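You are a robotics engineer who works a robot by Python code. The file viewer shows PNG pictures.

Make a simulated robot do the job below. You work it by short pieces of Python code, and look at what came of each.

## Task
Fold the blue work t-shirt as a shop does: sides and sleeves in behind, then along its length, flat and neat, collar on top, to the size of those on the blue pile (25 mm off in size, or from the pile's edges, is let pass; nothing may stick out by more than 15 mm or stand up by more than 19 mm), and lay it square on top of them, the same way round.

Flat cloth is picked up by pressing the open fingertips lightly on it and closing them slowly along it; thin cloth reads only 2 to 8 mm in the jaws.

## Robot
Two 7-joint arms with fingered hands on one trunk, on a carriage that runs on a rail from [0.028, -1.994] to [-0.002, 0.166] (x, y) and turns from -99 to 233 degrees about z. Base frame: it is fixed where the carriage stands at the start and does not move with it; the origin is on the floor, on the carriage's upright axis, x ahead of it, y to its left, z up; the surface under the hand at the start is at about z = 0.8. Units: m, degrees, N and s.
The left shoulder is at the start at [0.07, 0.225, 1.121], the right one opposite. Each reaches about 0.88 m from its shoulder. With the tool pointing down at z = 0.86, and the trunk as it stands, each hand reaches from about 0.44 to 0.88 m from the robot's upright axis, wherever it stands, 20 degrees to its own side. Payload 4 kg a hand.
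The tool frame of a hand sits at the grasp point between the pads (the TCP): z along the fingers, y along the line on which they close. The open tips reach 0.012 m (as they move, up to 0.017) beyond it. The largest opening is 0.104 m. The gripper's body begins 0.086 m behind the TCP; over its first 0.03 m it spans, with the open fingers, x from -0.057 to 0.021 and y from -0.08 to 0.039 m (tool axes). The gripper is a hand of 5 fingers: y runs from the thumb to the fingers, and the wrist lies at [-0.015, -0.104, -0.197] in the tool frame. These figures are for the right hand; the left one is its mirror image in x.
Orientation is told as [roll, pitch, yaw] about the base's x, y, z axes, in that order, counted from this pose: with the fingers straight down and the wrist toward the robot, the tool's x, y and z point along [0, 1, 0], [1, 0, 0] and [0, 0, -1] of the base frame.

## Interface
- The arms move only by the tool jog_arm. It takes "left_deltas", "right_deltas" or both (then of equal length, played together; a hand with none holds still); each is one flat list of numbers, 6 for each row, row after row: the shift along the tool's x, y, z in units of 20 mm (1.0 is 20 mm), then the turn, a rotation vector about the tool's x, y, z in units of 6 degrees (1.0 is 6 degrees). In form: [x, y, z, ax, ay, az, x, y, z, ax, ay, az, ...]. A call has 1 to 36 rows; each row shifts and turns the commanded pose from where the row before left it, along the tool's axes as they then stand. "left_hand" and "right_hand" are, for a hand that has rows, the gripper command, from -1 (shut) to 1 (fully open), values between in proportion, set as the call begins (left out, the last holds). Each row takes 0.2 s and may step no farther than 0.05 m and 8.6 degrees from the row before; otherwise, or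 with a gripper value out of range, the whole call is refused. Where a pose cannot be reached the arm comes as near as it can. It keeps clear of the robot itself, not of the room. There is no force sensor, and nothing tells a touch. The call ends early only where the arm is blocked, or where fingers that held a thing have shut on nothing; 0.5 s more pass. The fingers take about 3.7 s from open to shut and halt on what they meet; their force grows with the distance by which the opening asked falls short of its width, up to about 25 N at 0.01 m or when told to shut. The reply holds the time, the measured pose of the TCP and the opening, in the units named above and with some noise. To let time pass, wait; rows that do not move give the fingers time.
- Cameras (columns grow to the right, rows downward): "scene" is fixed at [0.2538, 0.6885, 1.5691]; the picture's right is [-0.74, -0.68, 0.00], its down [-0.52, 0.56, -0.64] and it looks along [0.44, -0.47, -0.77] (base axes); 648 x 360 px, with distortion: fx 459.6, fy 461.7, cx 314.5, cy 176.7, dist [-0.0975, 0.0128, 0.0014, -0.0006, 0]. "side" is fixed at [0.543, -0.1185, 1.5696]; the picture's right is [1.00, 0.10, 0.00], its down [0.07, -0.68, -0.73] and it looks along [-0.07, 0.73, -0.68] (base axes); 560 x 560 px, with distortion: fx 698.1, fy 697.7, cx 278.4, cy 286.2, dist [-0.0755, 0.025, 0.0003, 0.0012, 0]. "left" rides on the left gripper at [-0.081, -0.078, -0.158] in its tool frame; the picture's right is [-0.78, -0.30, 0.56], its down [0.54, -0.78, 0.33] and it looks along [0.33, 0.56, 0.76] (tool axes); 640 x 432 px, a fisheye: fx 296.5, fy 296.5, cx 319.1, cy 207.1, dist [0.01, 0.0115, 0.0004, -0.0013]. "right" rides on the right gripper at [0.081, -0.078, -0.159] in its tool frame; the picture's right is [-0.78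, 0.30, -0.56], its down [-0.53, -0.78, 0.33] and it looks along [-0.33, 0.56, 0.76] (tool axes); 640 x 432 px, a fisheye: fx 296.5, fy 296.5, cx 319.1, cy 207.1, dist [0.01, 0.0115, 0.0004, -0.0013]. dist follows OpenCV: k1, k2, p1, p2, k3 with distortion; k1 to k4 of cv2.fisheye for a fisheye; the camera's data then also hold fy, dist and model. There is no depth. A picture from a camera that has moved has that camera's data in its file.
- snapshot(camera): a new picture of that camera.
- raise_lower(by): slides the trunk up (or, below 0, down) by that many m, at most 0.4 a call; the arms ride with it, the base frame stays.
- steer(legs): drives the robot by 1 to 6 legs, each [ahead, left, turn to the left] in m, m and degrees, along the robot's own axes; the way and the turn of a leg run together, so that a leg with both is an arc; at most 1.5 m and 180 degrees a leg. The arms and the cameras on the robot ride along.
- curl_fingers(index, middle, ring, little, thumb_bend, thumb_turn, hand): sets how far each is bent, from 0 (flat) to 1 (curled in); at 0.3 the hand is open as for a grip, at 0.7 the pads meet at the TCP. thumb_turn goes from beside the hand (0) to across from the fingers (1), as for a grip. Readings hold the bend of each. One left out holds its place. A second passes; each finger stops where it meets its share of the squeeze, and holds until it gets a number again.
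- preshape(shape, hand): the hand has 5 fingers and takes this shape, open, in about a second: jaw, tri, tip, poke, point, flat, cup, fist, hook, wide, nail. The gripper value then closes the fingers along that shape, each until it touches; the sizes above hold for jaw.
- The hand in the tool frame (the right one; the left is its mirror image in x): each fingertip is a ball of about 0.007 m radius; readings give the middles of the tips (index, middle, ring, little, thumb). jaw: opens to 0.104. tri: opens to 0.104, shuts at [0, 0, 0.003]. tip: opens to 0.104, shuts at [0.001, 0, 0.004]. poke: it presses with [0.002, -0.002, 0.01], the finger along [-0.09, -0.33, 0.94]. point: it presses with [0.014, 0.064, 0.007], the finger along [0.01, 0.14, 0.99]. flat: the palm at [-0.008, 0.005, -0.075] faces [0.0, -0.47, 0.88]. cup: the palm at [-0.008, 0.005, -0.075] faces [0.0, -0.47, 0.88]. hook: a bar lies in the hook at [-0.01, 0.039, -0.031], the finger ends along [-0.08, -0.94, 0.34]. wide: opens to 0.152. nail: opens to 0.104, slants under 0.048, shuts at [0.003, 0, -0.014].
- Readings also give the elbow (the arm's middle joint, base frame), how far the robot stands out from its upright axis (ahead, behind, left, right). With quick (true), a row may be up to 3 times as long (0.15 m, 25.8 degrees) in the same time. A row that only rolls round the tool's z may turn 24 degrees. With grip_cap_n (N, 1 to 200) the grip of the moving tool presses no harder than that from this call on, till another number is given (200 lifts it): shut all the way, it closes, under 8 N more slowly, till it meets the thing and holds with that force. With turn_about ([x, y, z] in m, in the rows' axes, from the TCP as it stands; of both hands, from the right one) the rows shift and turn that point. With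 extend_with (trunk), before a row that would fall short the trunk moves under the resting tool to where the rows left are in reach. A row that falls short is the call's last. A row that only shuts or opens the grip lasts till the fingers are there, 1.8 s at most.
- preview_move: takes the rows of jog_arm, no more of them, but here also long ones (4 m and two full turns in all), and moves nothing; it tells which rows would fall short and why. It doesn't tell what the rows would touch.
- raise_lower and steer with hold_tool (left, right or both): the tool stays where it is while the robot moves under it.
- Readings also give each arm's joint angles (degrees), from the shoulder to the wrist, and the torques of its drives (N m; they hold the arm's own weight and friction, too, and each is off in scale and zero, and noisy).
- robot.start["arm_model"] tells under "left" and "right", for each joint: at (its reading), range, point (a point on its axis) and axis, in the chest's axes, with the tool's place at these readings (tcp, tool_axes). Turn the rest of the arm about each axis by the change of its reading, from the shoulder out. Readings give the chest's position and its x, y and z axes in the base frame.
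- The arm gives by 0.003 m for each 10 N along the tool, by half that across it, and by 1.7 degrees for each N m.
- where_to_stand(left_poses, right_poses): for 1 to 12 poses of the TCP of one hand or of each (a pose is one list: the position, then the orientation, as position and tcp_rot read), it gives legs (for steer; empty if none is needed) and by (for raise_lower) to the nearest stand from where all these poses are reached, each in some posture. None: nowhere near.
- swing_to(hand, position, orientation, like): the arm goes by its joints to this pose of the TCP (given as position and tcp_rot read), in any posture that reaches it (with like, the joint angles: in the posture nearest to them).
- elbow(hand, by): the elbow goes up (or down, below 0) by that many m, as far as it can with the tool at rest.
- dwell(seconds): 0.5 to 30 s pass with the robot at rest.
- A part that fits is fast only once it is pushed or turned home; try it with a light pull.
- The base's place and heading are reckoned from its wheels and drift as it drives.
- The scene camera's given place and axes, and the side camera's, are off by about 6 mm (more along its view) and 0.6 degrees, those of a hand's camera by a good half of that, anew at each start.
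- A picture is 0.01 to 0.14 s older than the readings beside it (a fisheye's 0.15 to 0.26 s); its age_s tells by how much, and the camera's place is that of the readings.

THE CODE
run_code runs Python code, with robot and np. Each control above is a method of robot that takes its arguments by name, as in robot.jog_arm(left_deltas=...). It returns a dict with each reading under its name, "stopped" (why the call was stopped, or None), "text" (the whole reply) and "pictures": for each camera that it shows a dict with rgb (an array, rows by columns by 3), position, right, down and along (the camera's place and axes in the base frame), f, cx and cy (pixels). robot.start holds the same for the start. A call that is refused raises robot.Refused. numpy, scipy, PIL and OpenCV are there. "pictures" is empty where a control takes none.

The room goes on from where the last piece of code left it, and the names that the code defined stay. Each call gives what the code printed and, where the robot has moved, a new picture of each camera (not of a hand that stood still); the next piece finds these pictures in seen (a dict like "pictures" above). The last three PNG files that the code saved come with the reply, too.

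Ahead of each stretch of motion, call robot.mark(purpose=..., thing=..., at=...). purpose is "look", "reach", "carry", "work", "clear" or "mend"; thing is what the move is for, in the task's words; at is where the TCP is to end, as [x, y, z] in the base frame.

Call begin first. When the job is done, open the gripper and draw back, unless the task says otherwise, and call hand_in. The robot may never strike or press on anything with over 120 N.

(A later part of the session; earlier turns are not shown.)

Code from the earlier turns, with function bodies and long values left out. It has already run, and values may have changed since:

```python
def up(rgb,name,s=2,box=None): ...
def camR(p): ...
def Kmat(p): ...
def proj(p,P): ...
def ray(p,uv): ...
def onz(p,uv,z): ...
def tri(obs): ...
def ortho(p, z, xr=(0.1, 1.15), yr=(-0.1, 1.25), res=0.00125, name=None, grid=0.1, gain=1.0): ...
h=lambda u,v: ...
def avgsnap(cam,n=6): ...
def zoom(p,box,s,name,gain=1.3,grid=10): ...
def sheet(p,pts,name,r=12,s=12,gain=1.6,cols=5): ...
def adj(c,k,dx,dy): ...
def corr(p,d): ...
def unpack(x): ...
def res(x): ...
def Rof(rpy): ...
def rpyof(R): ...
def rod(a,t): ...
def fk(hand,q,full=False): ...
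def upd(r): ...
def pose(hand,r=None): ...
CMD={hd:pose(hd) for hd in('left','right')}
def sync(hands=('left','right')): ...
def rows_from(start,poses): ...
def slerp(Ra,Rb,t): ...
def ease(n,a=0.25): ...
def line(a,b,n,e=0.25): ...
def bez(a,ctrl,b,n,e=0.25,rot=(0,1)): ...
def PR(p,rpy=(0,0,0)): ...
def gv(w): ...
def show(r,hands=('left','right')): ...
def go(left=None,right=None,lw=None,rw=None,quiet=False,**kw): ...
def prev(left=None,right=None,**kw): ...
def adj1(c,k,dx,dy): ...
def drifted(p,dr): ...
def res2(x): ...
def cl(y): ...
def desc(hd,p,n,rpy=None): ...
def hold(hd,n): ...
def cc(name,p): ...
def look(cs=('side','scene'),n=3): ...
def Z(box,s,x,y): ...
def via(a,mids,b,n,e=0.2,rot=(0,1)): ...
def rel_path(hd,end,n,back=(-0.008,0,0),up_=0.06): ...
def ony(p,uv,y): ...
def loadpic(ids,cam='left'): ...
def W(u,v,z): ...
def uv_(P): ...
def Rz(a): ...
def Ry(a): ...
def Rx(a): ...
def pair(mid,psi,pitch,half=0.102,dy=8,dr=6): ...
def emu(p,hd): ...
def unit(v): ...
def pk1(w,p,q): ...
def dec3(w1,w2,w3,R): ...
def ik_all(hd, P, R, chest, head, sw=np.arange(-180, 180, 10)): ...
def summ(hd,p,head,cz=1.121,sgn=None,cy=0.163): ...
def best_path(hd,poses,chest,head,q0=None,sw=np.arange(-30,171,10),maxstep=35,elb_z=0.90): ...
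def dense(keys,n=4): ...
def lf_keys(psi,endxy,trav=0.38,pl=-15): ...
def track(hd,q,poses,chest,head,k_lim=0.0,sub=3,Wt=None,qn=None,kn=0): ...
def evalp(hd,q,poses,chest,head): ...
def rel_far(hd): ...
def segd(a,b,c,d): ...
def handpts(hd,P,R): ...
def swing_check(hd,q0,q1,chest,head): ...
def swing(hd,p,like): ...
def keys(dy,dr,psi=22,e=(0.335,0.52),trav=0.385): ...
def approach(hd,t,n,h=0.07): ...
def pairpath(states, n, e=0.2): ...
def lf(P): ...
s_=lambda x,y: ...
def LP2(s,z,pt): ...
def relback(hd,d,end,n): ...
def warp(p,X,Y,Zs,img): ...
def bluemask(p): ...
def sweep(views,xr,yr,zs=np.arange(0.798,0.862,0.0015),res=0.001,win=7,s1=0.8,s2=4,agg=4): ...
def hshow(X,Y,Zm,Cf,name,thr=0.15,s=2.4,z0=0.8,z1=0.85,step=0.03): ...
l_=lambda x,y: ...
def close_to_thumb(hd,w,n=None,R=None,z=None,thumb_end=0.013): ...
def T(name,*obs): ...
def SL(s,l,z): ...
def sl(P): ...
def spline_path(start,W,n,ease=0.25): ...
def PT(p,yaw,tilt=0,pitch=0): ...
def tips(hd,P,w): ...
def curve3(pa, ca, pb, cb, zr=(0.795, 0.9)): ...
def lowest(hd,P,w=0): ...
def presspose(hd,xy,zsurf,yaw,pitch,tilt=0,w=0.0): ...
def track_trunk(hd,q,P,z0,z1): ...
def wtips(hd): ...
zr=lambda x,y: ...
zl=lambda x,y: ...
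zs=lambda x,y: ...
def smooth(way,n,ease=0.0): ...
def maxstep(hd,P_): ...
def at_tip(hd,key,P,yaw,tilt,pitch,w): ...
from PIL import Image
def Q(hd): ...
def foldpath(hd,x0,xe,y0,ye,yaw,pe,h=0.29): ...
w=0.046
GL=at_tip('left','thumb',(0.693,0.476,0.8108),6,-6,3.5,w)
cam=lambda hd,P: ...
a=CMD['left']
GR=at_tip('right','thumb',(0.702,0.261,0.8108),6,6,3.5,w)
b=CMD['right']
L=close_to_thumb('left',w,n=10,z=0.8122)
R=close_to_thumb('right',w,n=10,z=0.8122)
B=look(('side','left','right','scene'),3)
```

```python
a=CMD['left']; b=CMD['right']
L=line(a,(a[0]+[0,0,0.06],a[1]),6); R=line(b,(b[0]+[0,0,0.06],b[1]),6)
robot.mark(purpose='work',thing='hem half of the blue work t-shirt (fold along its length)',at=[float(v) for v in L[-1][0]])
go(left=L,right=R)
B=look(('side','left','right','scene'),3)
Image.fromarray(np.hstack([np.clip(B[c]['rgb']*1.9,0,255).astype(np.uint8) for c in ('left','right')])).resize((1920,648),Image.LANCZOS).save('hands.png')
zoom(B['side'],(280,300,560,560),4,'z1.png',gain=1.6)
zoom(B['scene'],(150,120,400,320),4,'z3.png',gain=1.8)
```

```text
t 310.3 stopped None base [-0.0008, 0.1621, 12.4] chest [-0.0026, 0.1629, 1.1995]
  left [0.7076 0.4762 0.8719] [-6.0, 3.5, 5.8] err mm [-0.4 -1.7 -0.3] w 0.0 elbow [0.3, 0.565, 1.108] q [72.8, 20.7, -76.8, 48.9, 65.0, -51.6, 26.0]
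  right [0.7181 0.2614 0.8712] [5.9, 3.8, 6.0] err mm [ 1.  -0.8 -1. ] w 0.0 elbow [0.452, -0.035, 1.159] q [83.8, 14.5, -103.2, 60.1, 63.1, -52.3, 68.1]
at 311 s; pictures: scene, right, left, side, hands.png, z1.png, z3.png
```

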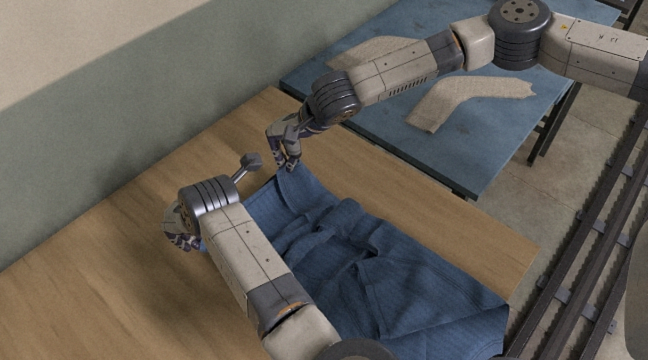

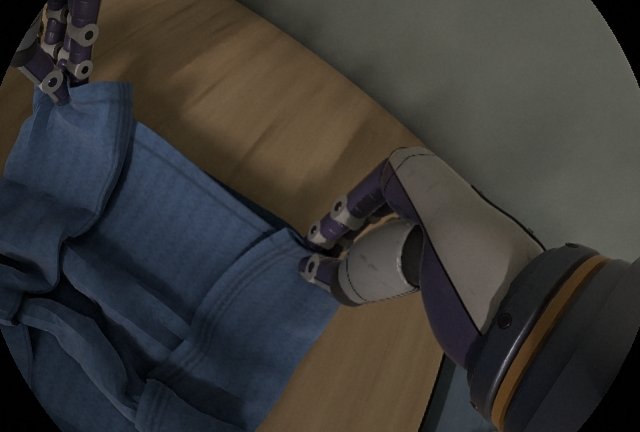

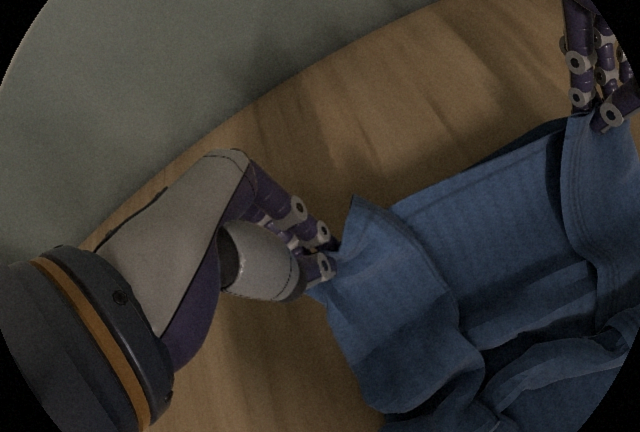

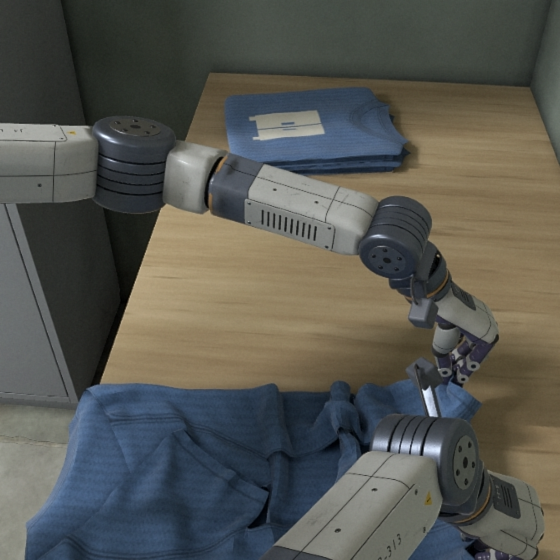

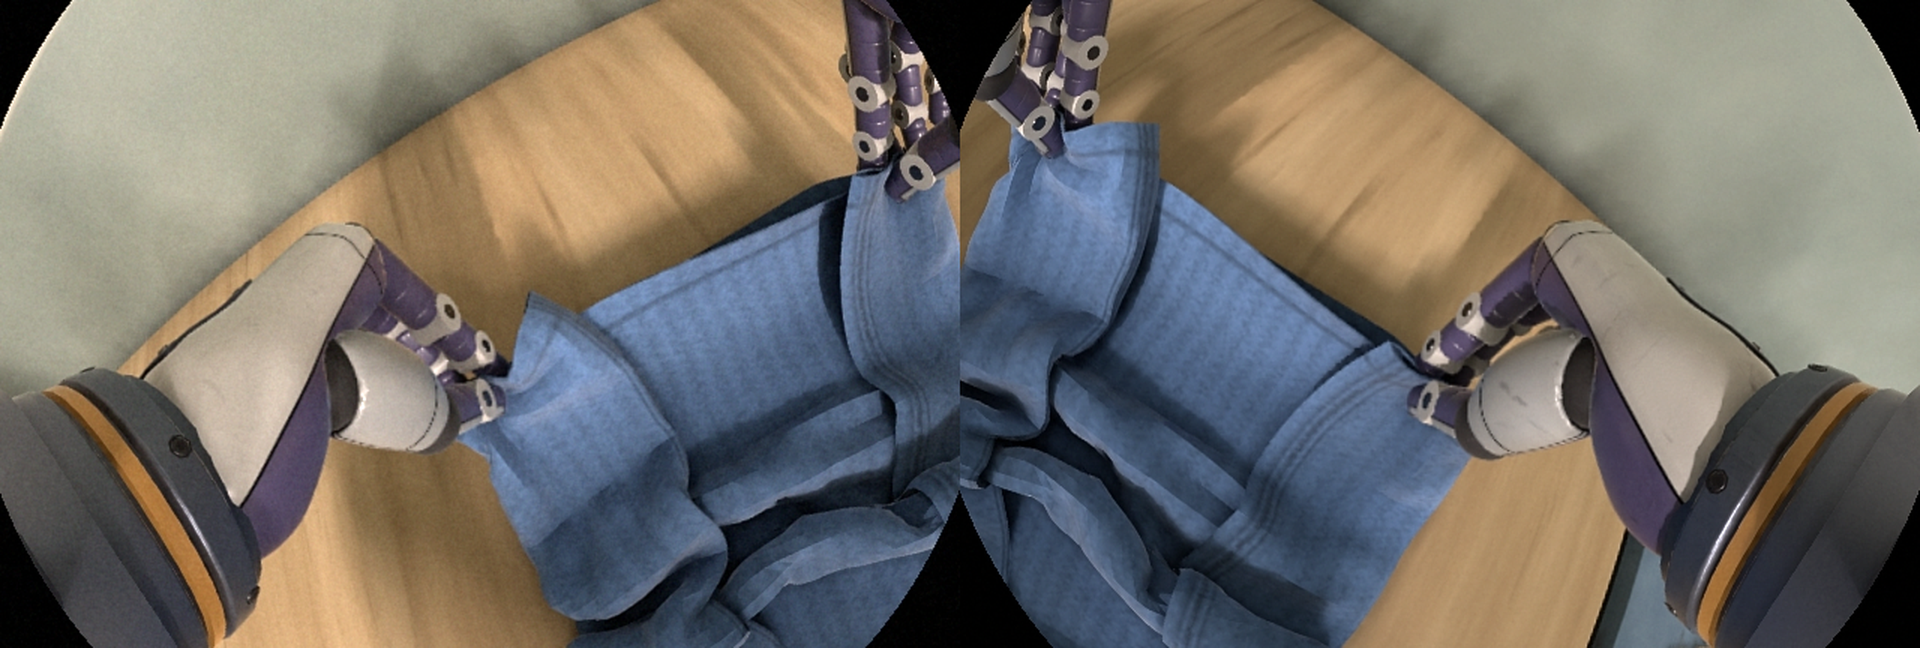

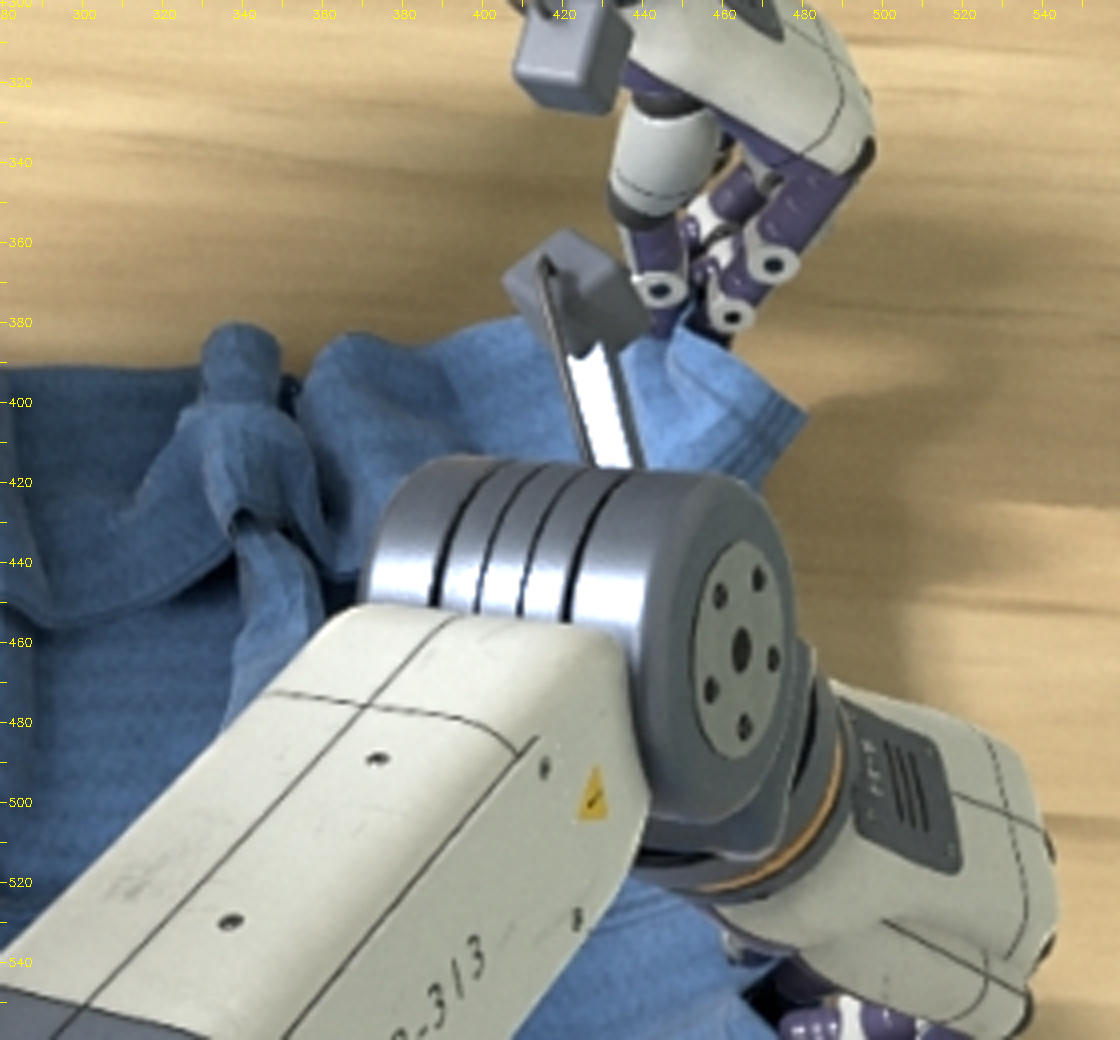

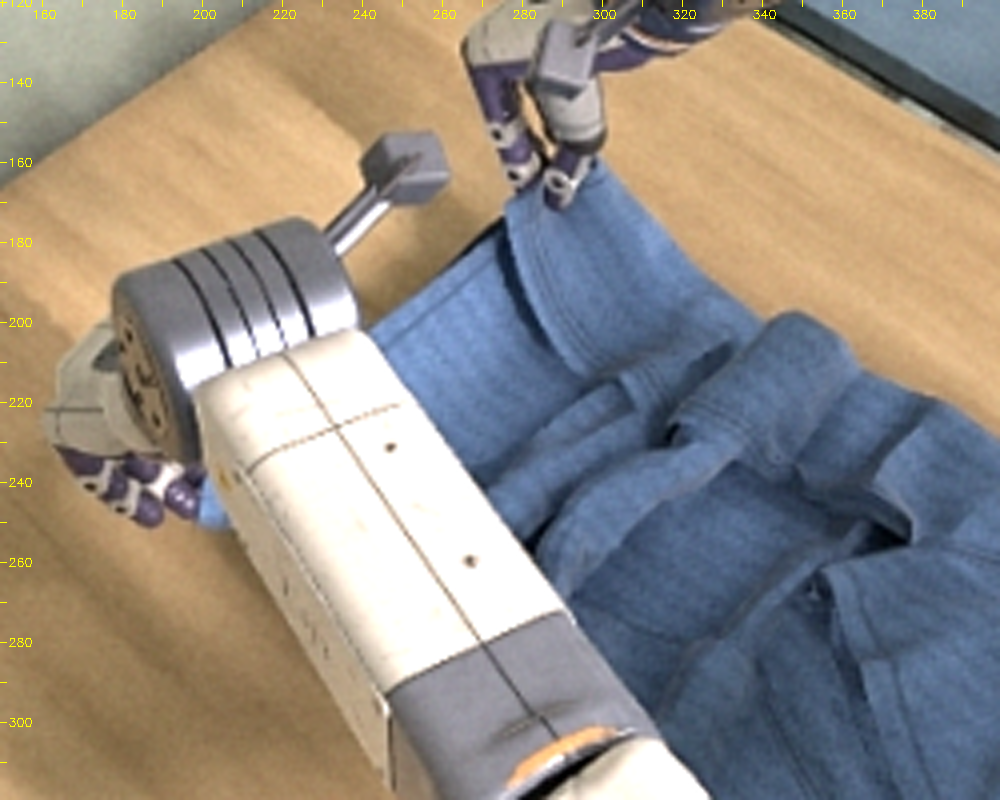

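```python
zoom(B['right'],(0,40,360,300),4,'z1.png',gain=2.4)
zoom(B['left'],(280,60,640,320),4,'z2.png',gain=2.4)
T('L flap inner corner',('left',(353,195)),('right',(132,83)))
```

```text
L flap inner corner (array([0.75038473, 0.44849151, 0.85737849]), [0.0013, 0.0013])
at 311 s; pictures: z1.png, z2.png
```

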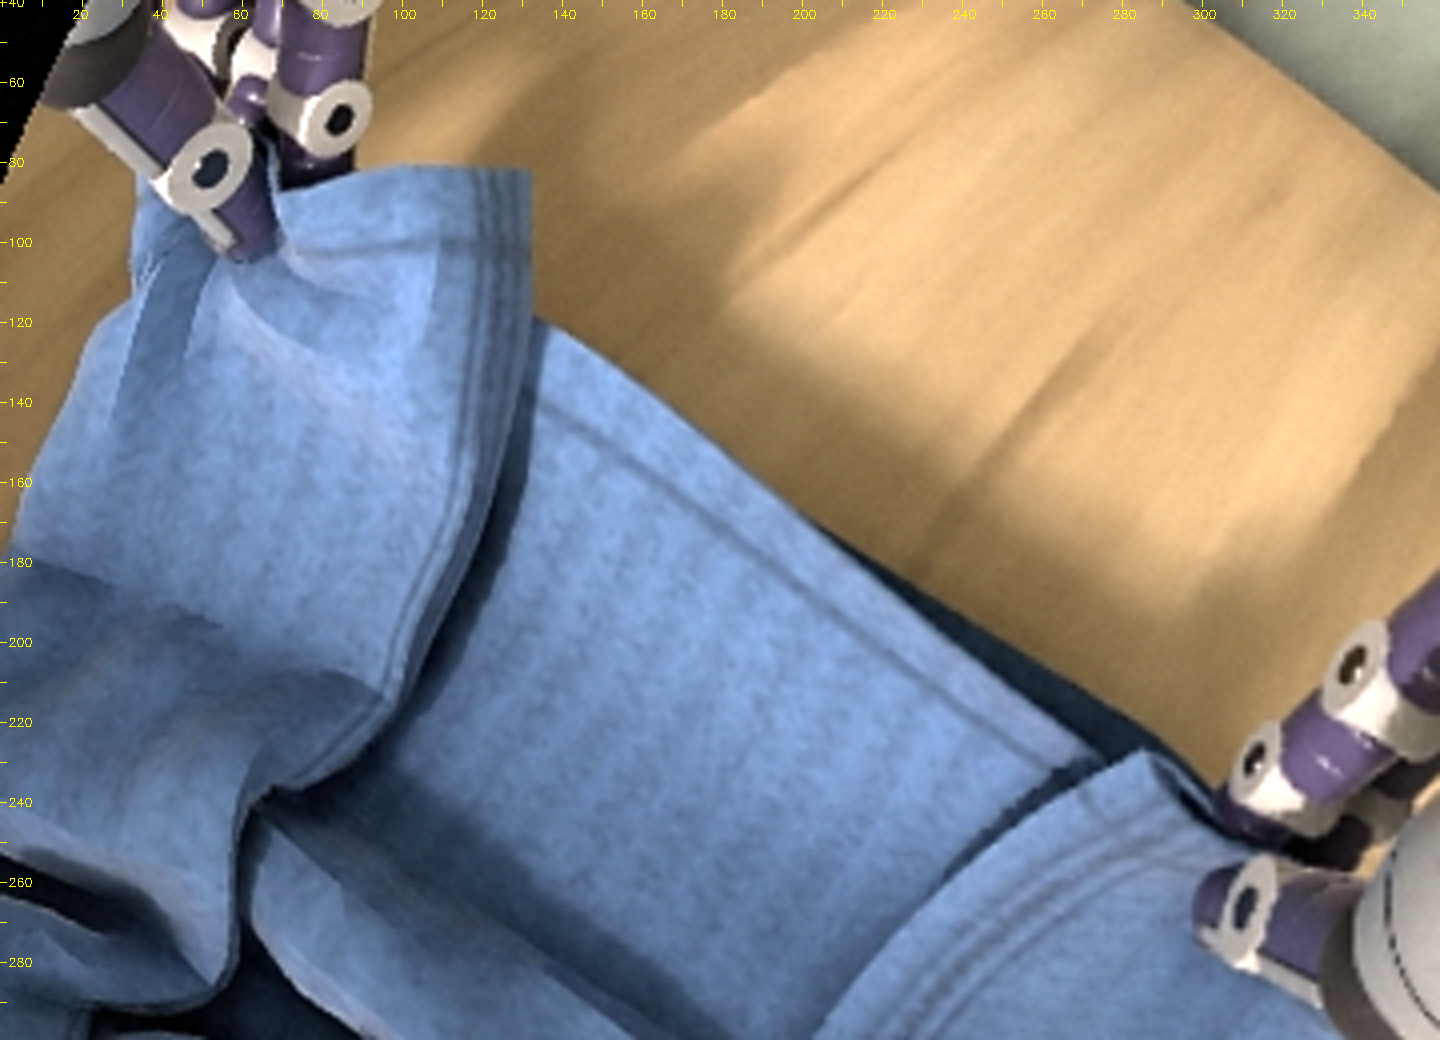

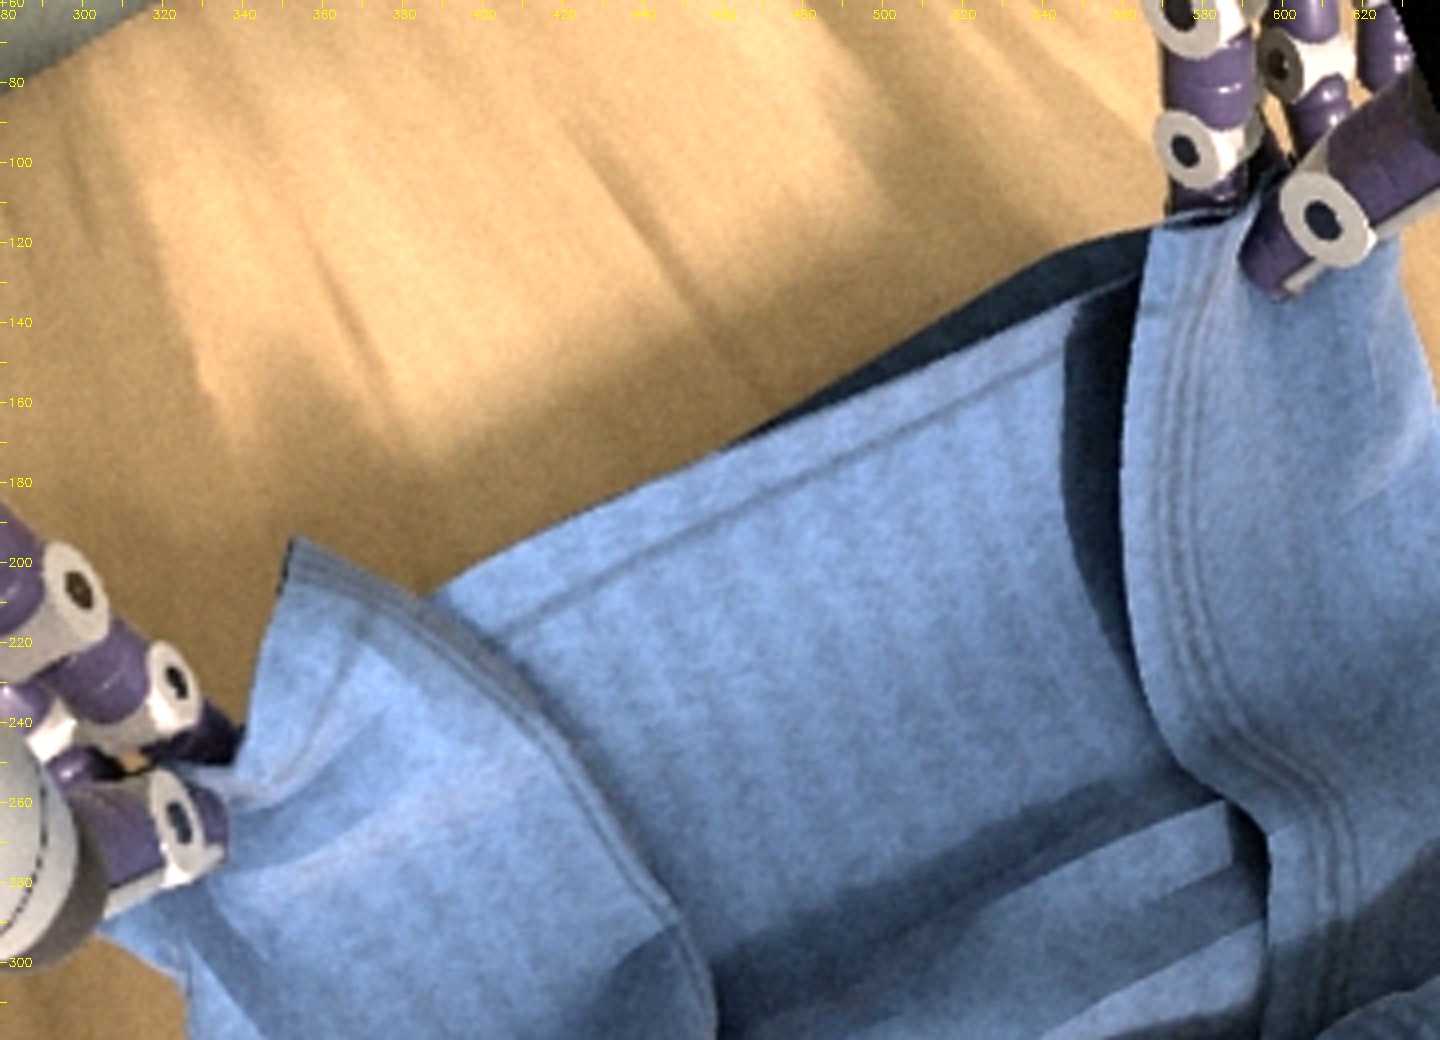

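```python
AX=np.radians(4.3); eA=np.array([np.cos(AX),np.sin(AX),0]); eL=np.array([-np.sin(AX),np.cos(AX),0])
M0=(CMD['left'][0]+CMD['right'][0])/2; HS=np.linalg.norm((CMD['left'][0]-CMD['right'][0])[:2])/2
print(M0,HS)
def two(x,z,pitch,lat=0,hs=None,skew=0,yl=4.3,yr=4.3,tilt=6):
    hs=HS if hs is None else hs
    m=M0+eA*(x-M0[0])/eA[0]+eL*lat; m[2]=z
    return PT(m+eL*hs+eA*skew,yl,-tilt,pitch),PT(m-eL*hs-eA*skew,yr,tilt,pitch)
way=[(CMD['left'],CMD['right']),two(0.725,0.935,0),two(0.755,0.995,-10),two(0.795,1.04,-22)]
L=smooth([w_[0] for w_ in way],16,0.6); R=smooth([w_[1] for w_ in way],16,0.6)
print(maxstep('left',L),maxstep('right',R),prev(L,R)[:300])
print([round(np.linalg.norm(cam('left',l)-cam('right',r)),3) for l,r in zip(L,R)][::3])
robot.mark(purpose='work',thing='hem half of the blue work t-shirt (fold along its length)',at=[float(v) for v in L[-1][0]])
go(left=L,right=R)
B=look(('side','left','right','scene'),3)
Image.fromarray(np.hstack([np.clip(B[c]['rgb']*1.9,0,255).astype(np.uint8) for c in ('left','right')])).resize((1920,648),Image.LANCZOS).save('hands.png')
zoom(B['side'],(0,200,560,560),3,'z1.png',gain=1.6)
zoom(B['scene'],(130,60,560,360),3.5,'z3.png',gain=1.8)
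```

```text
[0.71254313 0.37007302 0.8722    ] 0.10794593554182573
(np.float64(0.02012764198704961), np.float64(2.9952098258607873)) (np.float64(0.020169211846674116), np.float64(2.995209825860787)) every row is in reach
[np.float64(0.088), np.float64(0.088), np.float64(0.088), np.float64(0.088), np.float64(0.088), np.float64(0.088)]
t 314.5 stopped None base [-0.0008, 0.1621, 12.4] chest [-0.0026, 0.1631, 1.1992]
  left [0.7864 0.4827 1.0405] [-6.3, -22.2, 4.2] err mm [-0.5 -1.2  0.5] w 0.0 elbow [0.303, 0.578, 1.153] q [80.6, 22.8, -72.3, 53.7, 54.6, -39.1, 30.2]
  right [0.804  0.2678 1.0384] [5.9, -21.9, 4.3] err mm [ 0.9 -0.8 -1.6] w 0.0 elbow [0.454, -0.039, 1.224] q [95.1, 15.2, -103.7, 62.4, 43.5, -50.2, 80.7]
at 315 s; pictures: scene, right, left, side, hands.png, z1.png, z3.png
```

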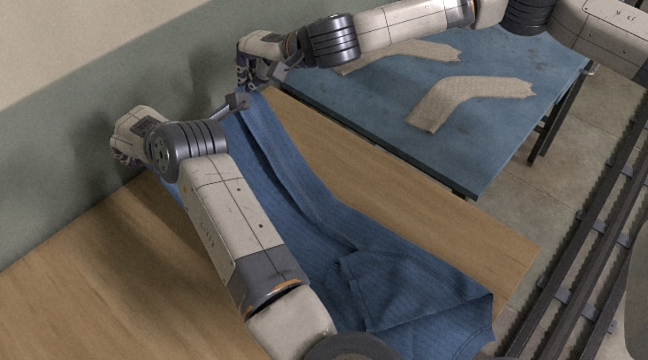

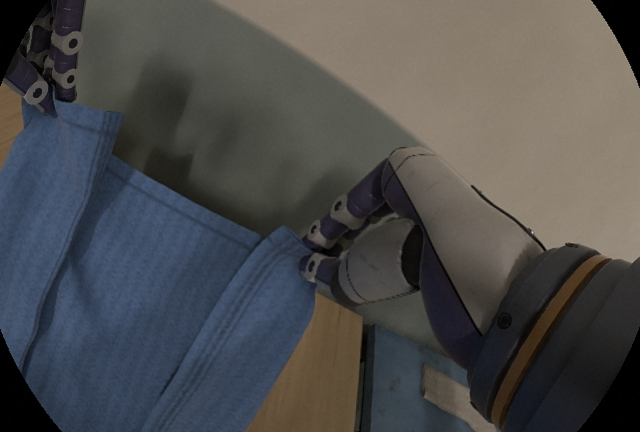

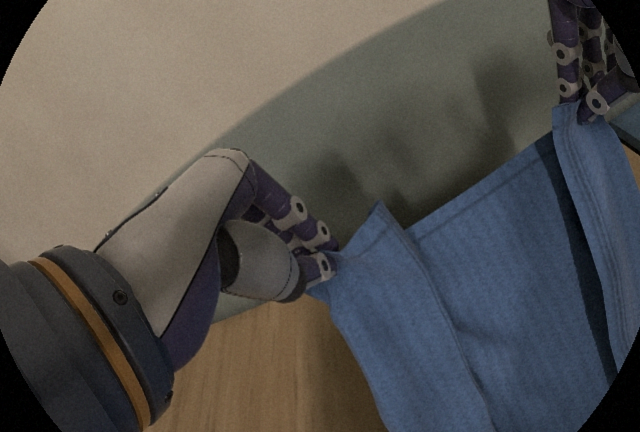

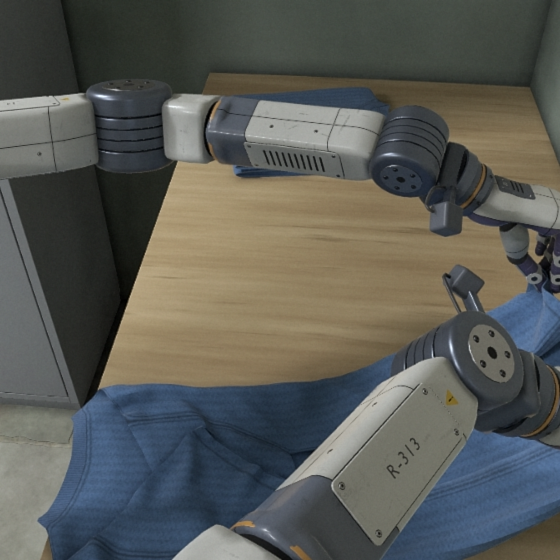

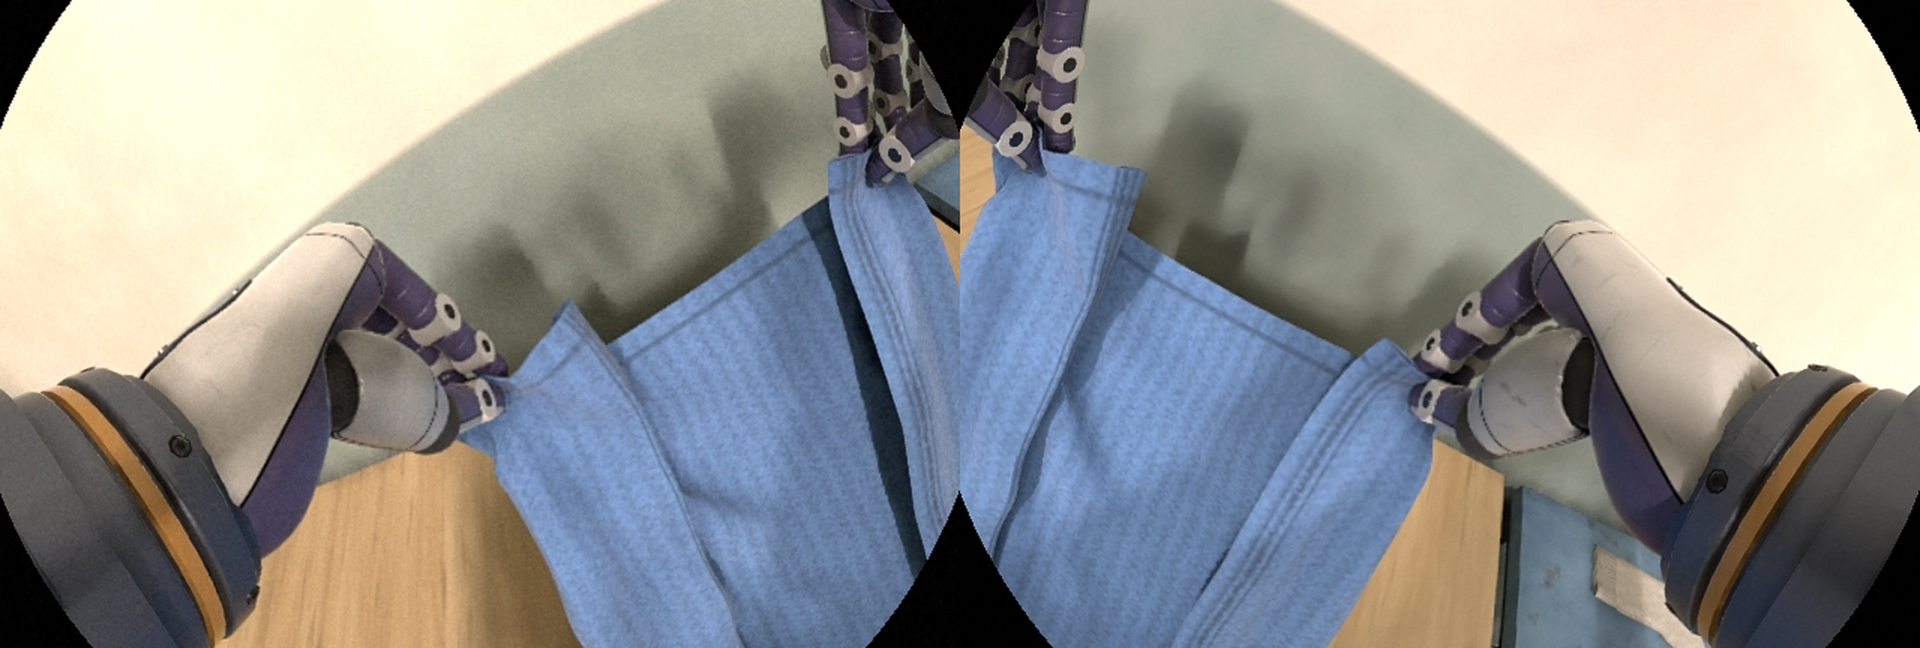

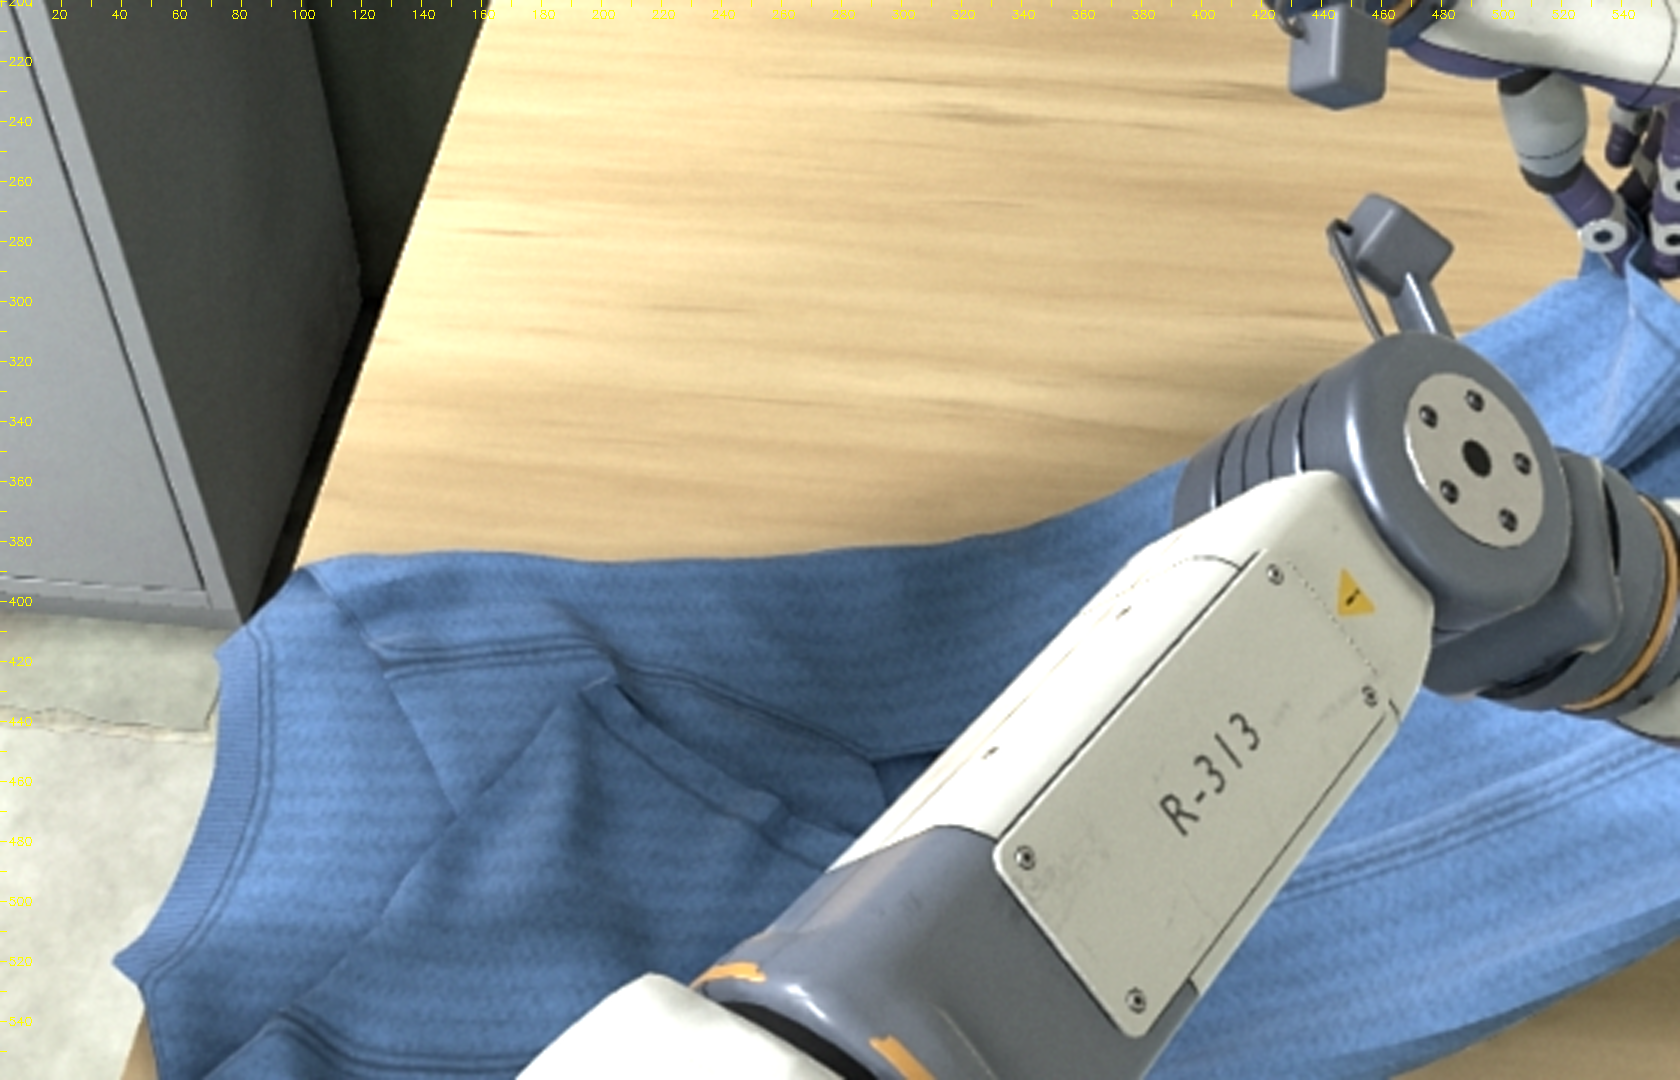

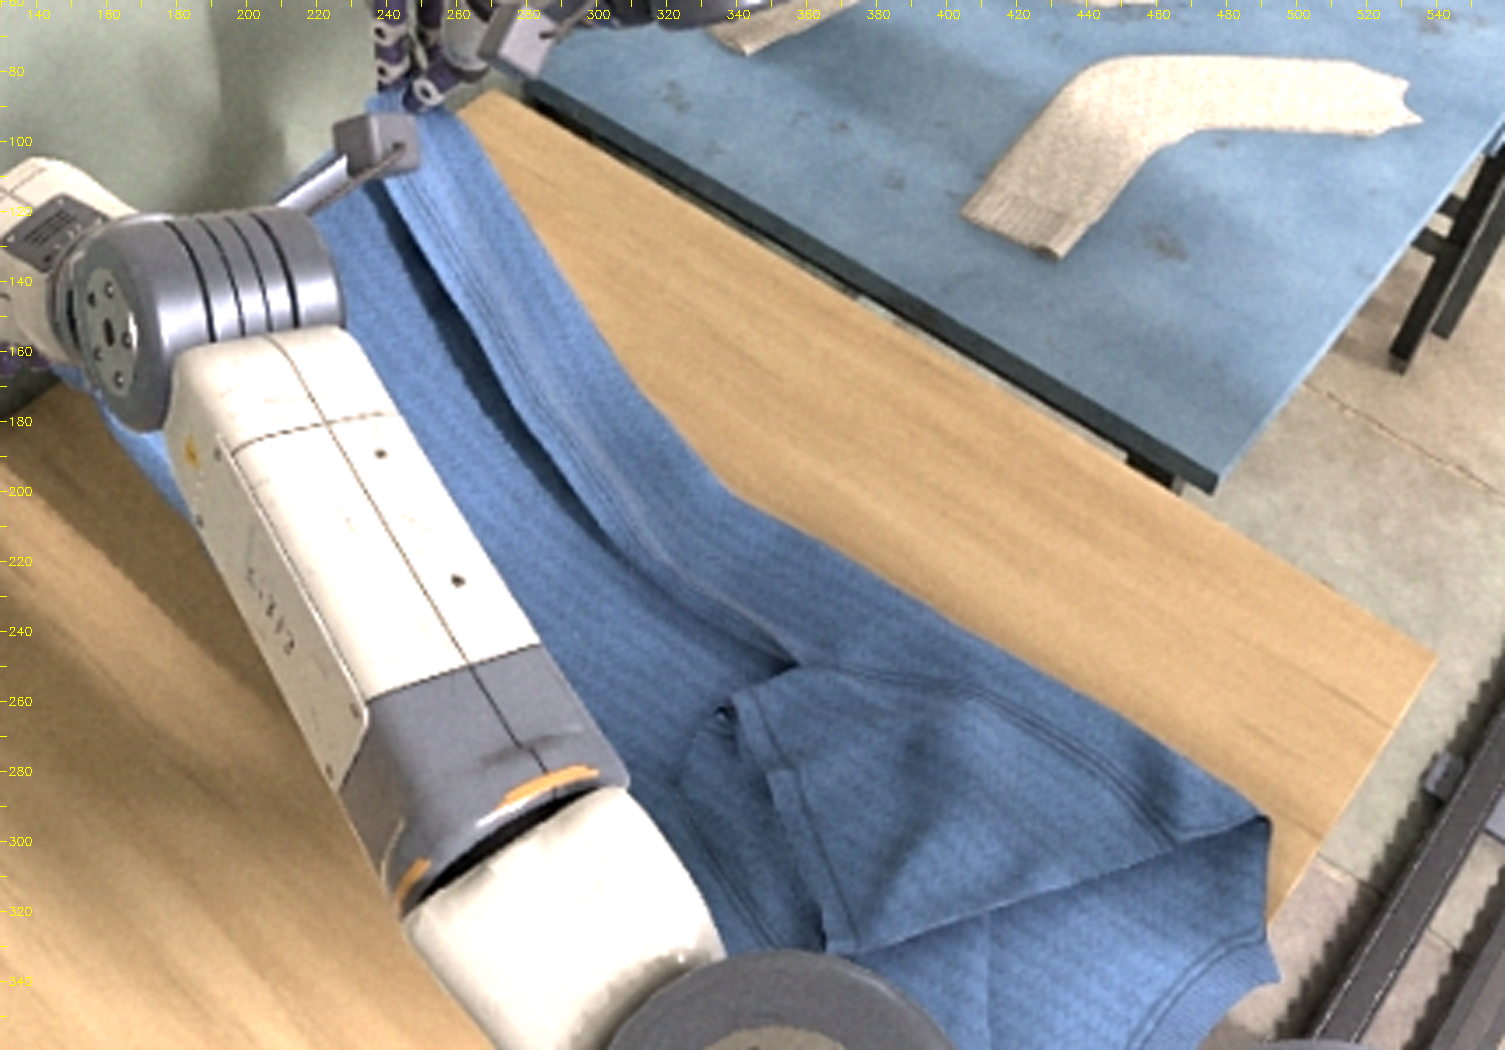

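```python
zoom(B['right'],(0,60,360,432),3.5,'z1.png',gain=2.0)
zoom(B['left'],(280,60,640,432),3.5,'z2.png',gain=2.0)
T('L flap inner corner',('left',(380,200)),('right',(123,113)))
T('R flap inner corner',('left',(553,105)),('right',(283,226)))
print(curve3(B['left'],[(410,227),(450,202),(490,176),(530,148),(550,134)],B['right'],[(90,140),(113,153),(160,181),(210,209),(260,238),(290,256)],zr=(0.9,1.06)))
print('R shoulder',onz(B['scene'],(492,293),0.81),'R collar tip',onz(B['scene'],(495,340),0.803),onz(B['side'],(37,520),0.803),'L collar tip',onz(B['side'],(72,418),0.803),'L shoulder',onz(B['side'],(99,389),0.81))
```

```text
L flap inner corner (array([0.81915756, 0.43719145, 1.03795365]), [0.0012, 0.0012])
R flap inner corner (array([0.80420973, 0.30017898, 1.04858476]), [0.0006, 0.0006])
[[0.7749 0.4244 1.044  0.8489]
 [0.762  0.3997 1.06   0.8012]
 [0.7653 0.3747 1.0595 1.2662]
 [0.927  0.2525 0.912  0.0322]
 [0.8207 0.2946 1.0135 0.0508]]
R shoulder [[0.26838476 0.19525019 0.81      ]] R collar tip [[0.22039913 0.26612541 0.803     ]] [[0.22207267 0.26032456 0.803     ]] L collar tip [[0.21789457 0.40976482 0.803     ]] L shoulder [[0.24290245 0.45660228 0.81      ]]
at 315 s; pictures: z1.png, z2.png
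```

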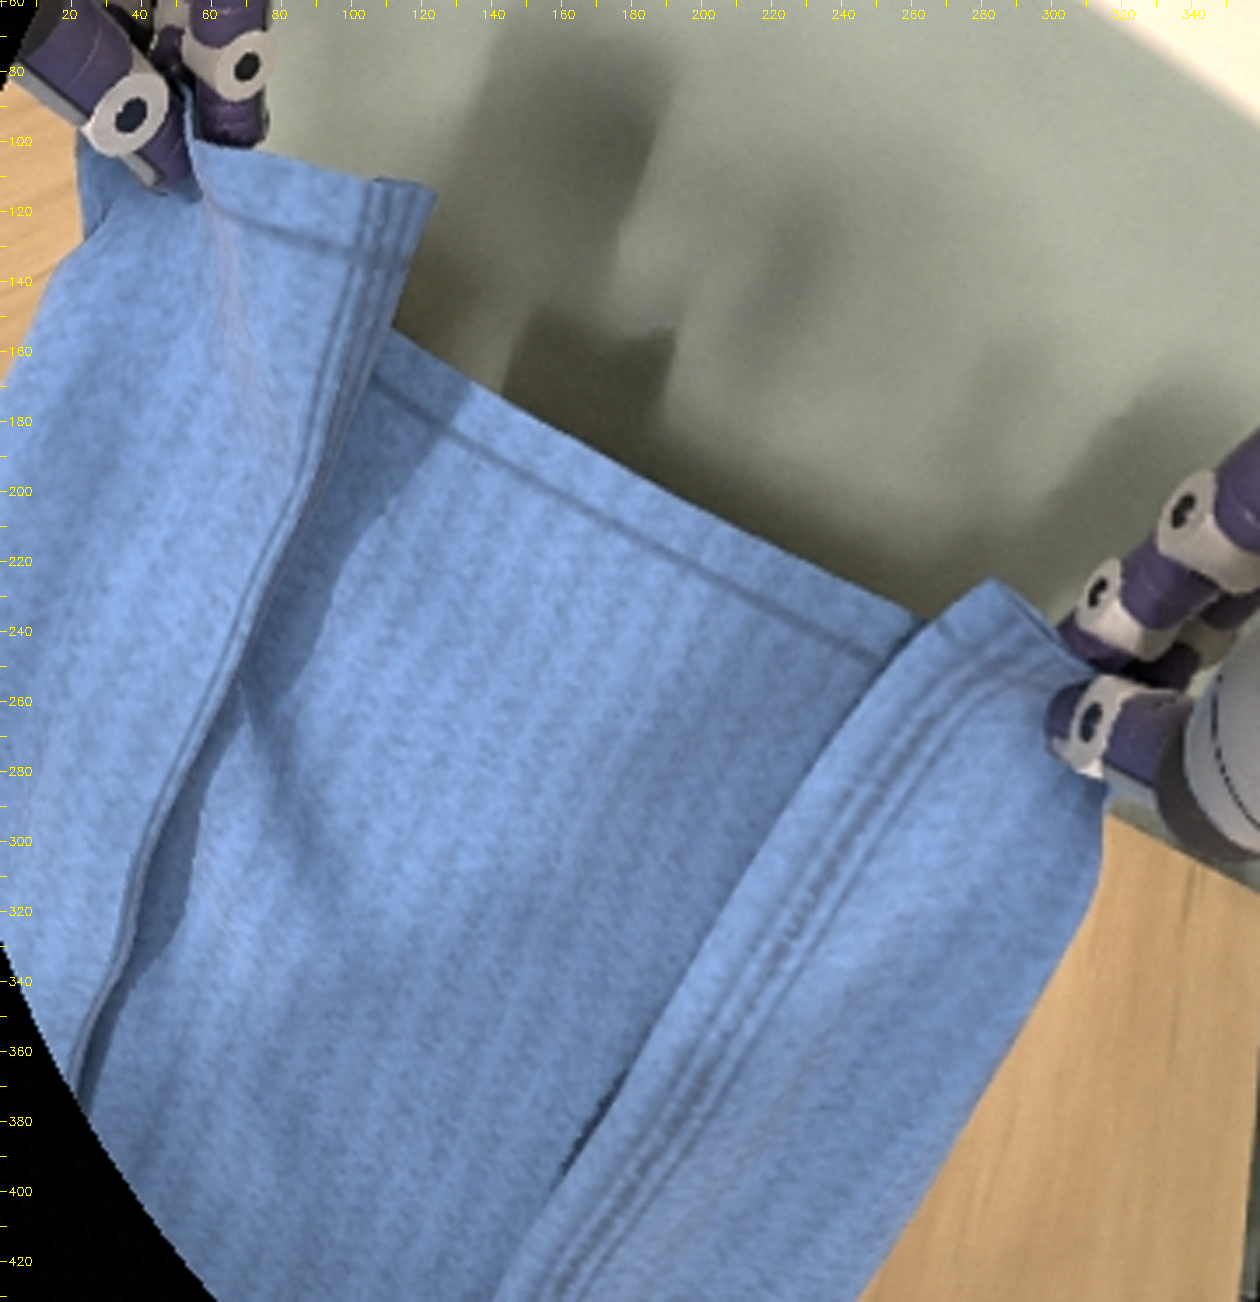

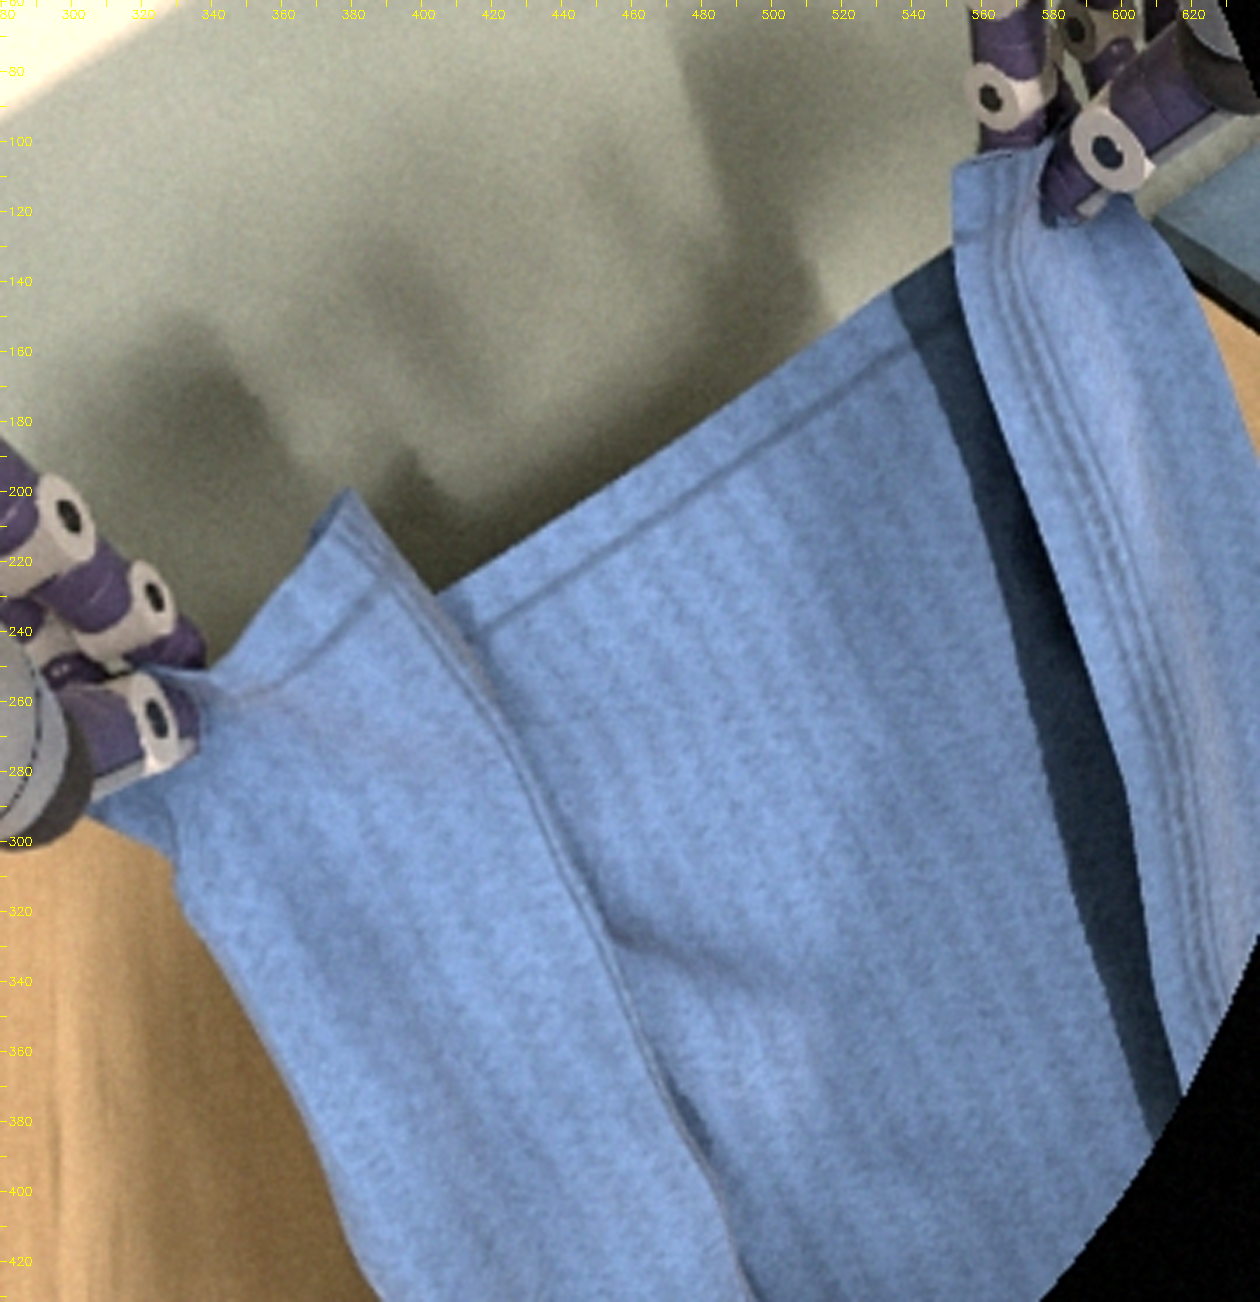

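```python
X,Y,Zm,Cf=sweep([B['left'],B['right']],(0.68,0.84),(0.22,0.54),zs=np.arange(0.86,1.06,0.002),res=0.001)
hshow(X,Y,Zm,Cf,'h.png',s=4,z0=0.88,z1=1.06,step=0.015)
print(curve3(B['scene'],[(210,113),(217,108),(224,103)],B['left'],[(400,232),(410,227),(450,202),(490,176),(530,148),(550,134)],zr=(0.9,1.08)))
zoom(B['scene'],(170,60,300,160),9,'z3.png',gain=1.8)
zoom(B['side'],(440,240,560,400),7,'z1.png',gain=1.5)
```

```text
[[0.9321 0.2856 0.903  0.0743]
 [0.9166 0.2751 0.9195 0.1669]
 [0.8951 0.2692 0.942  0.0218]]
at 315 s; pictures: h.png, z3.png, z1.png
```

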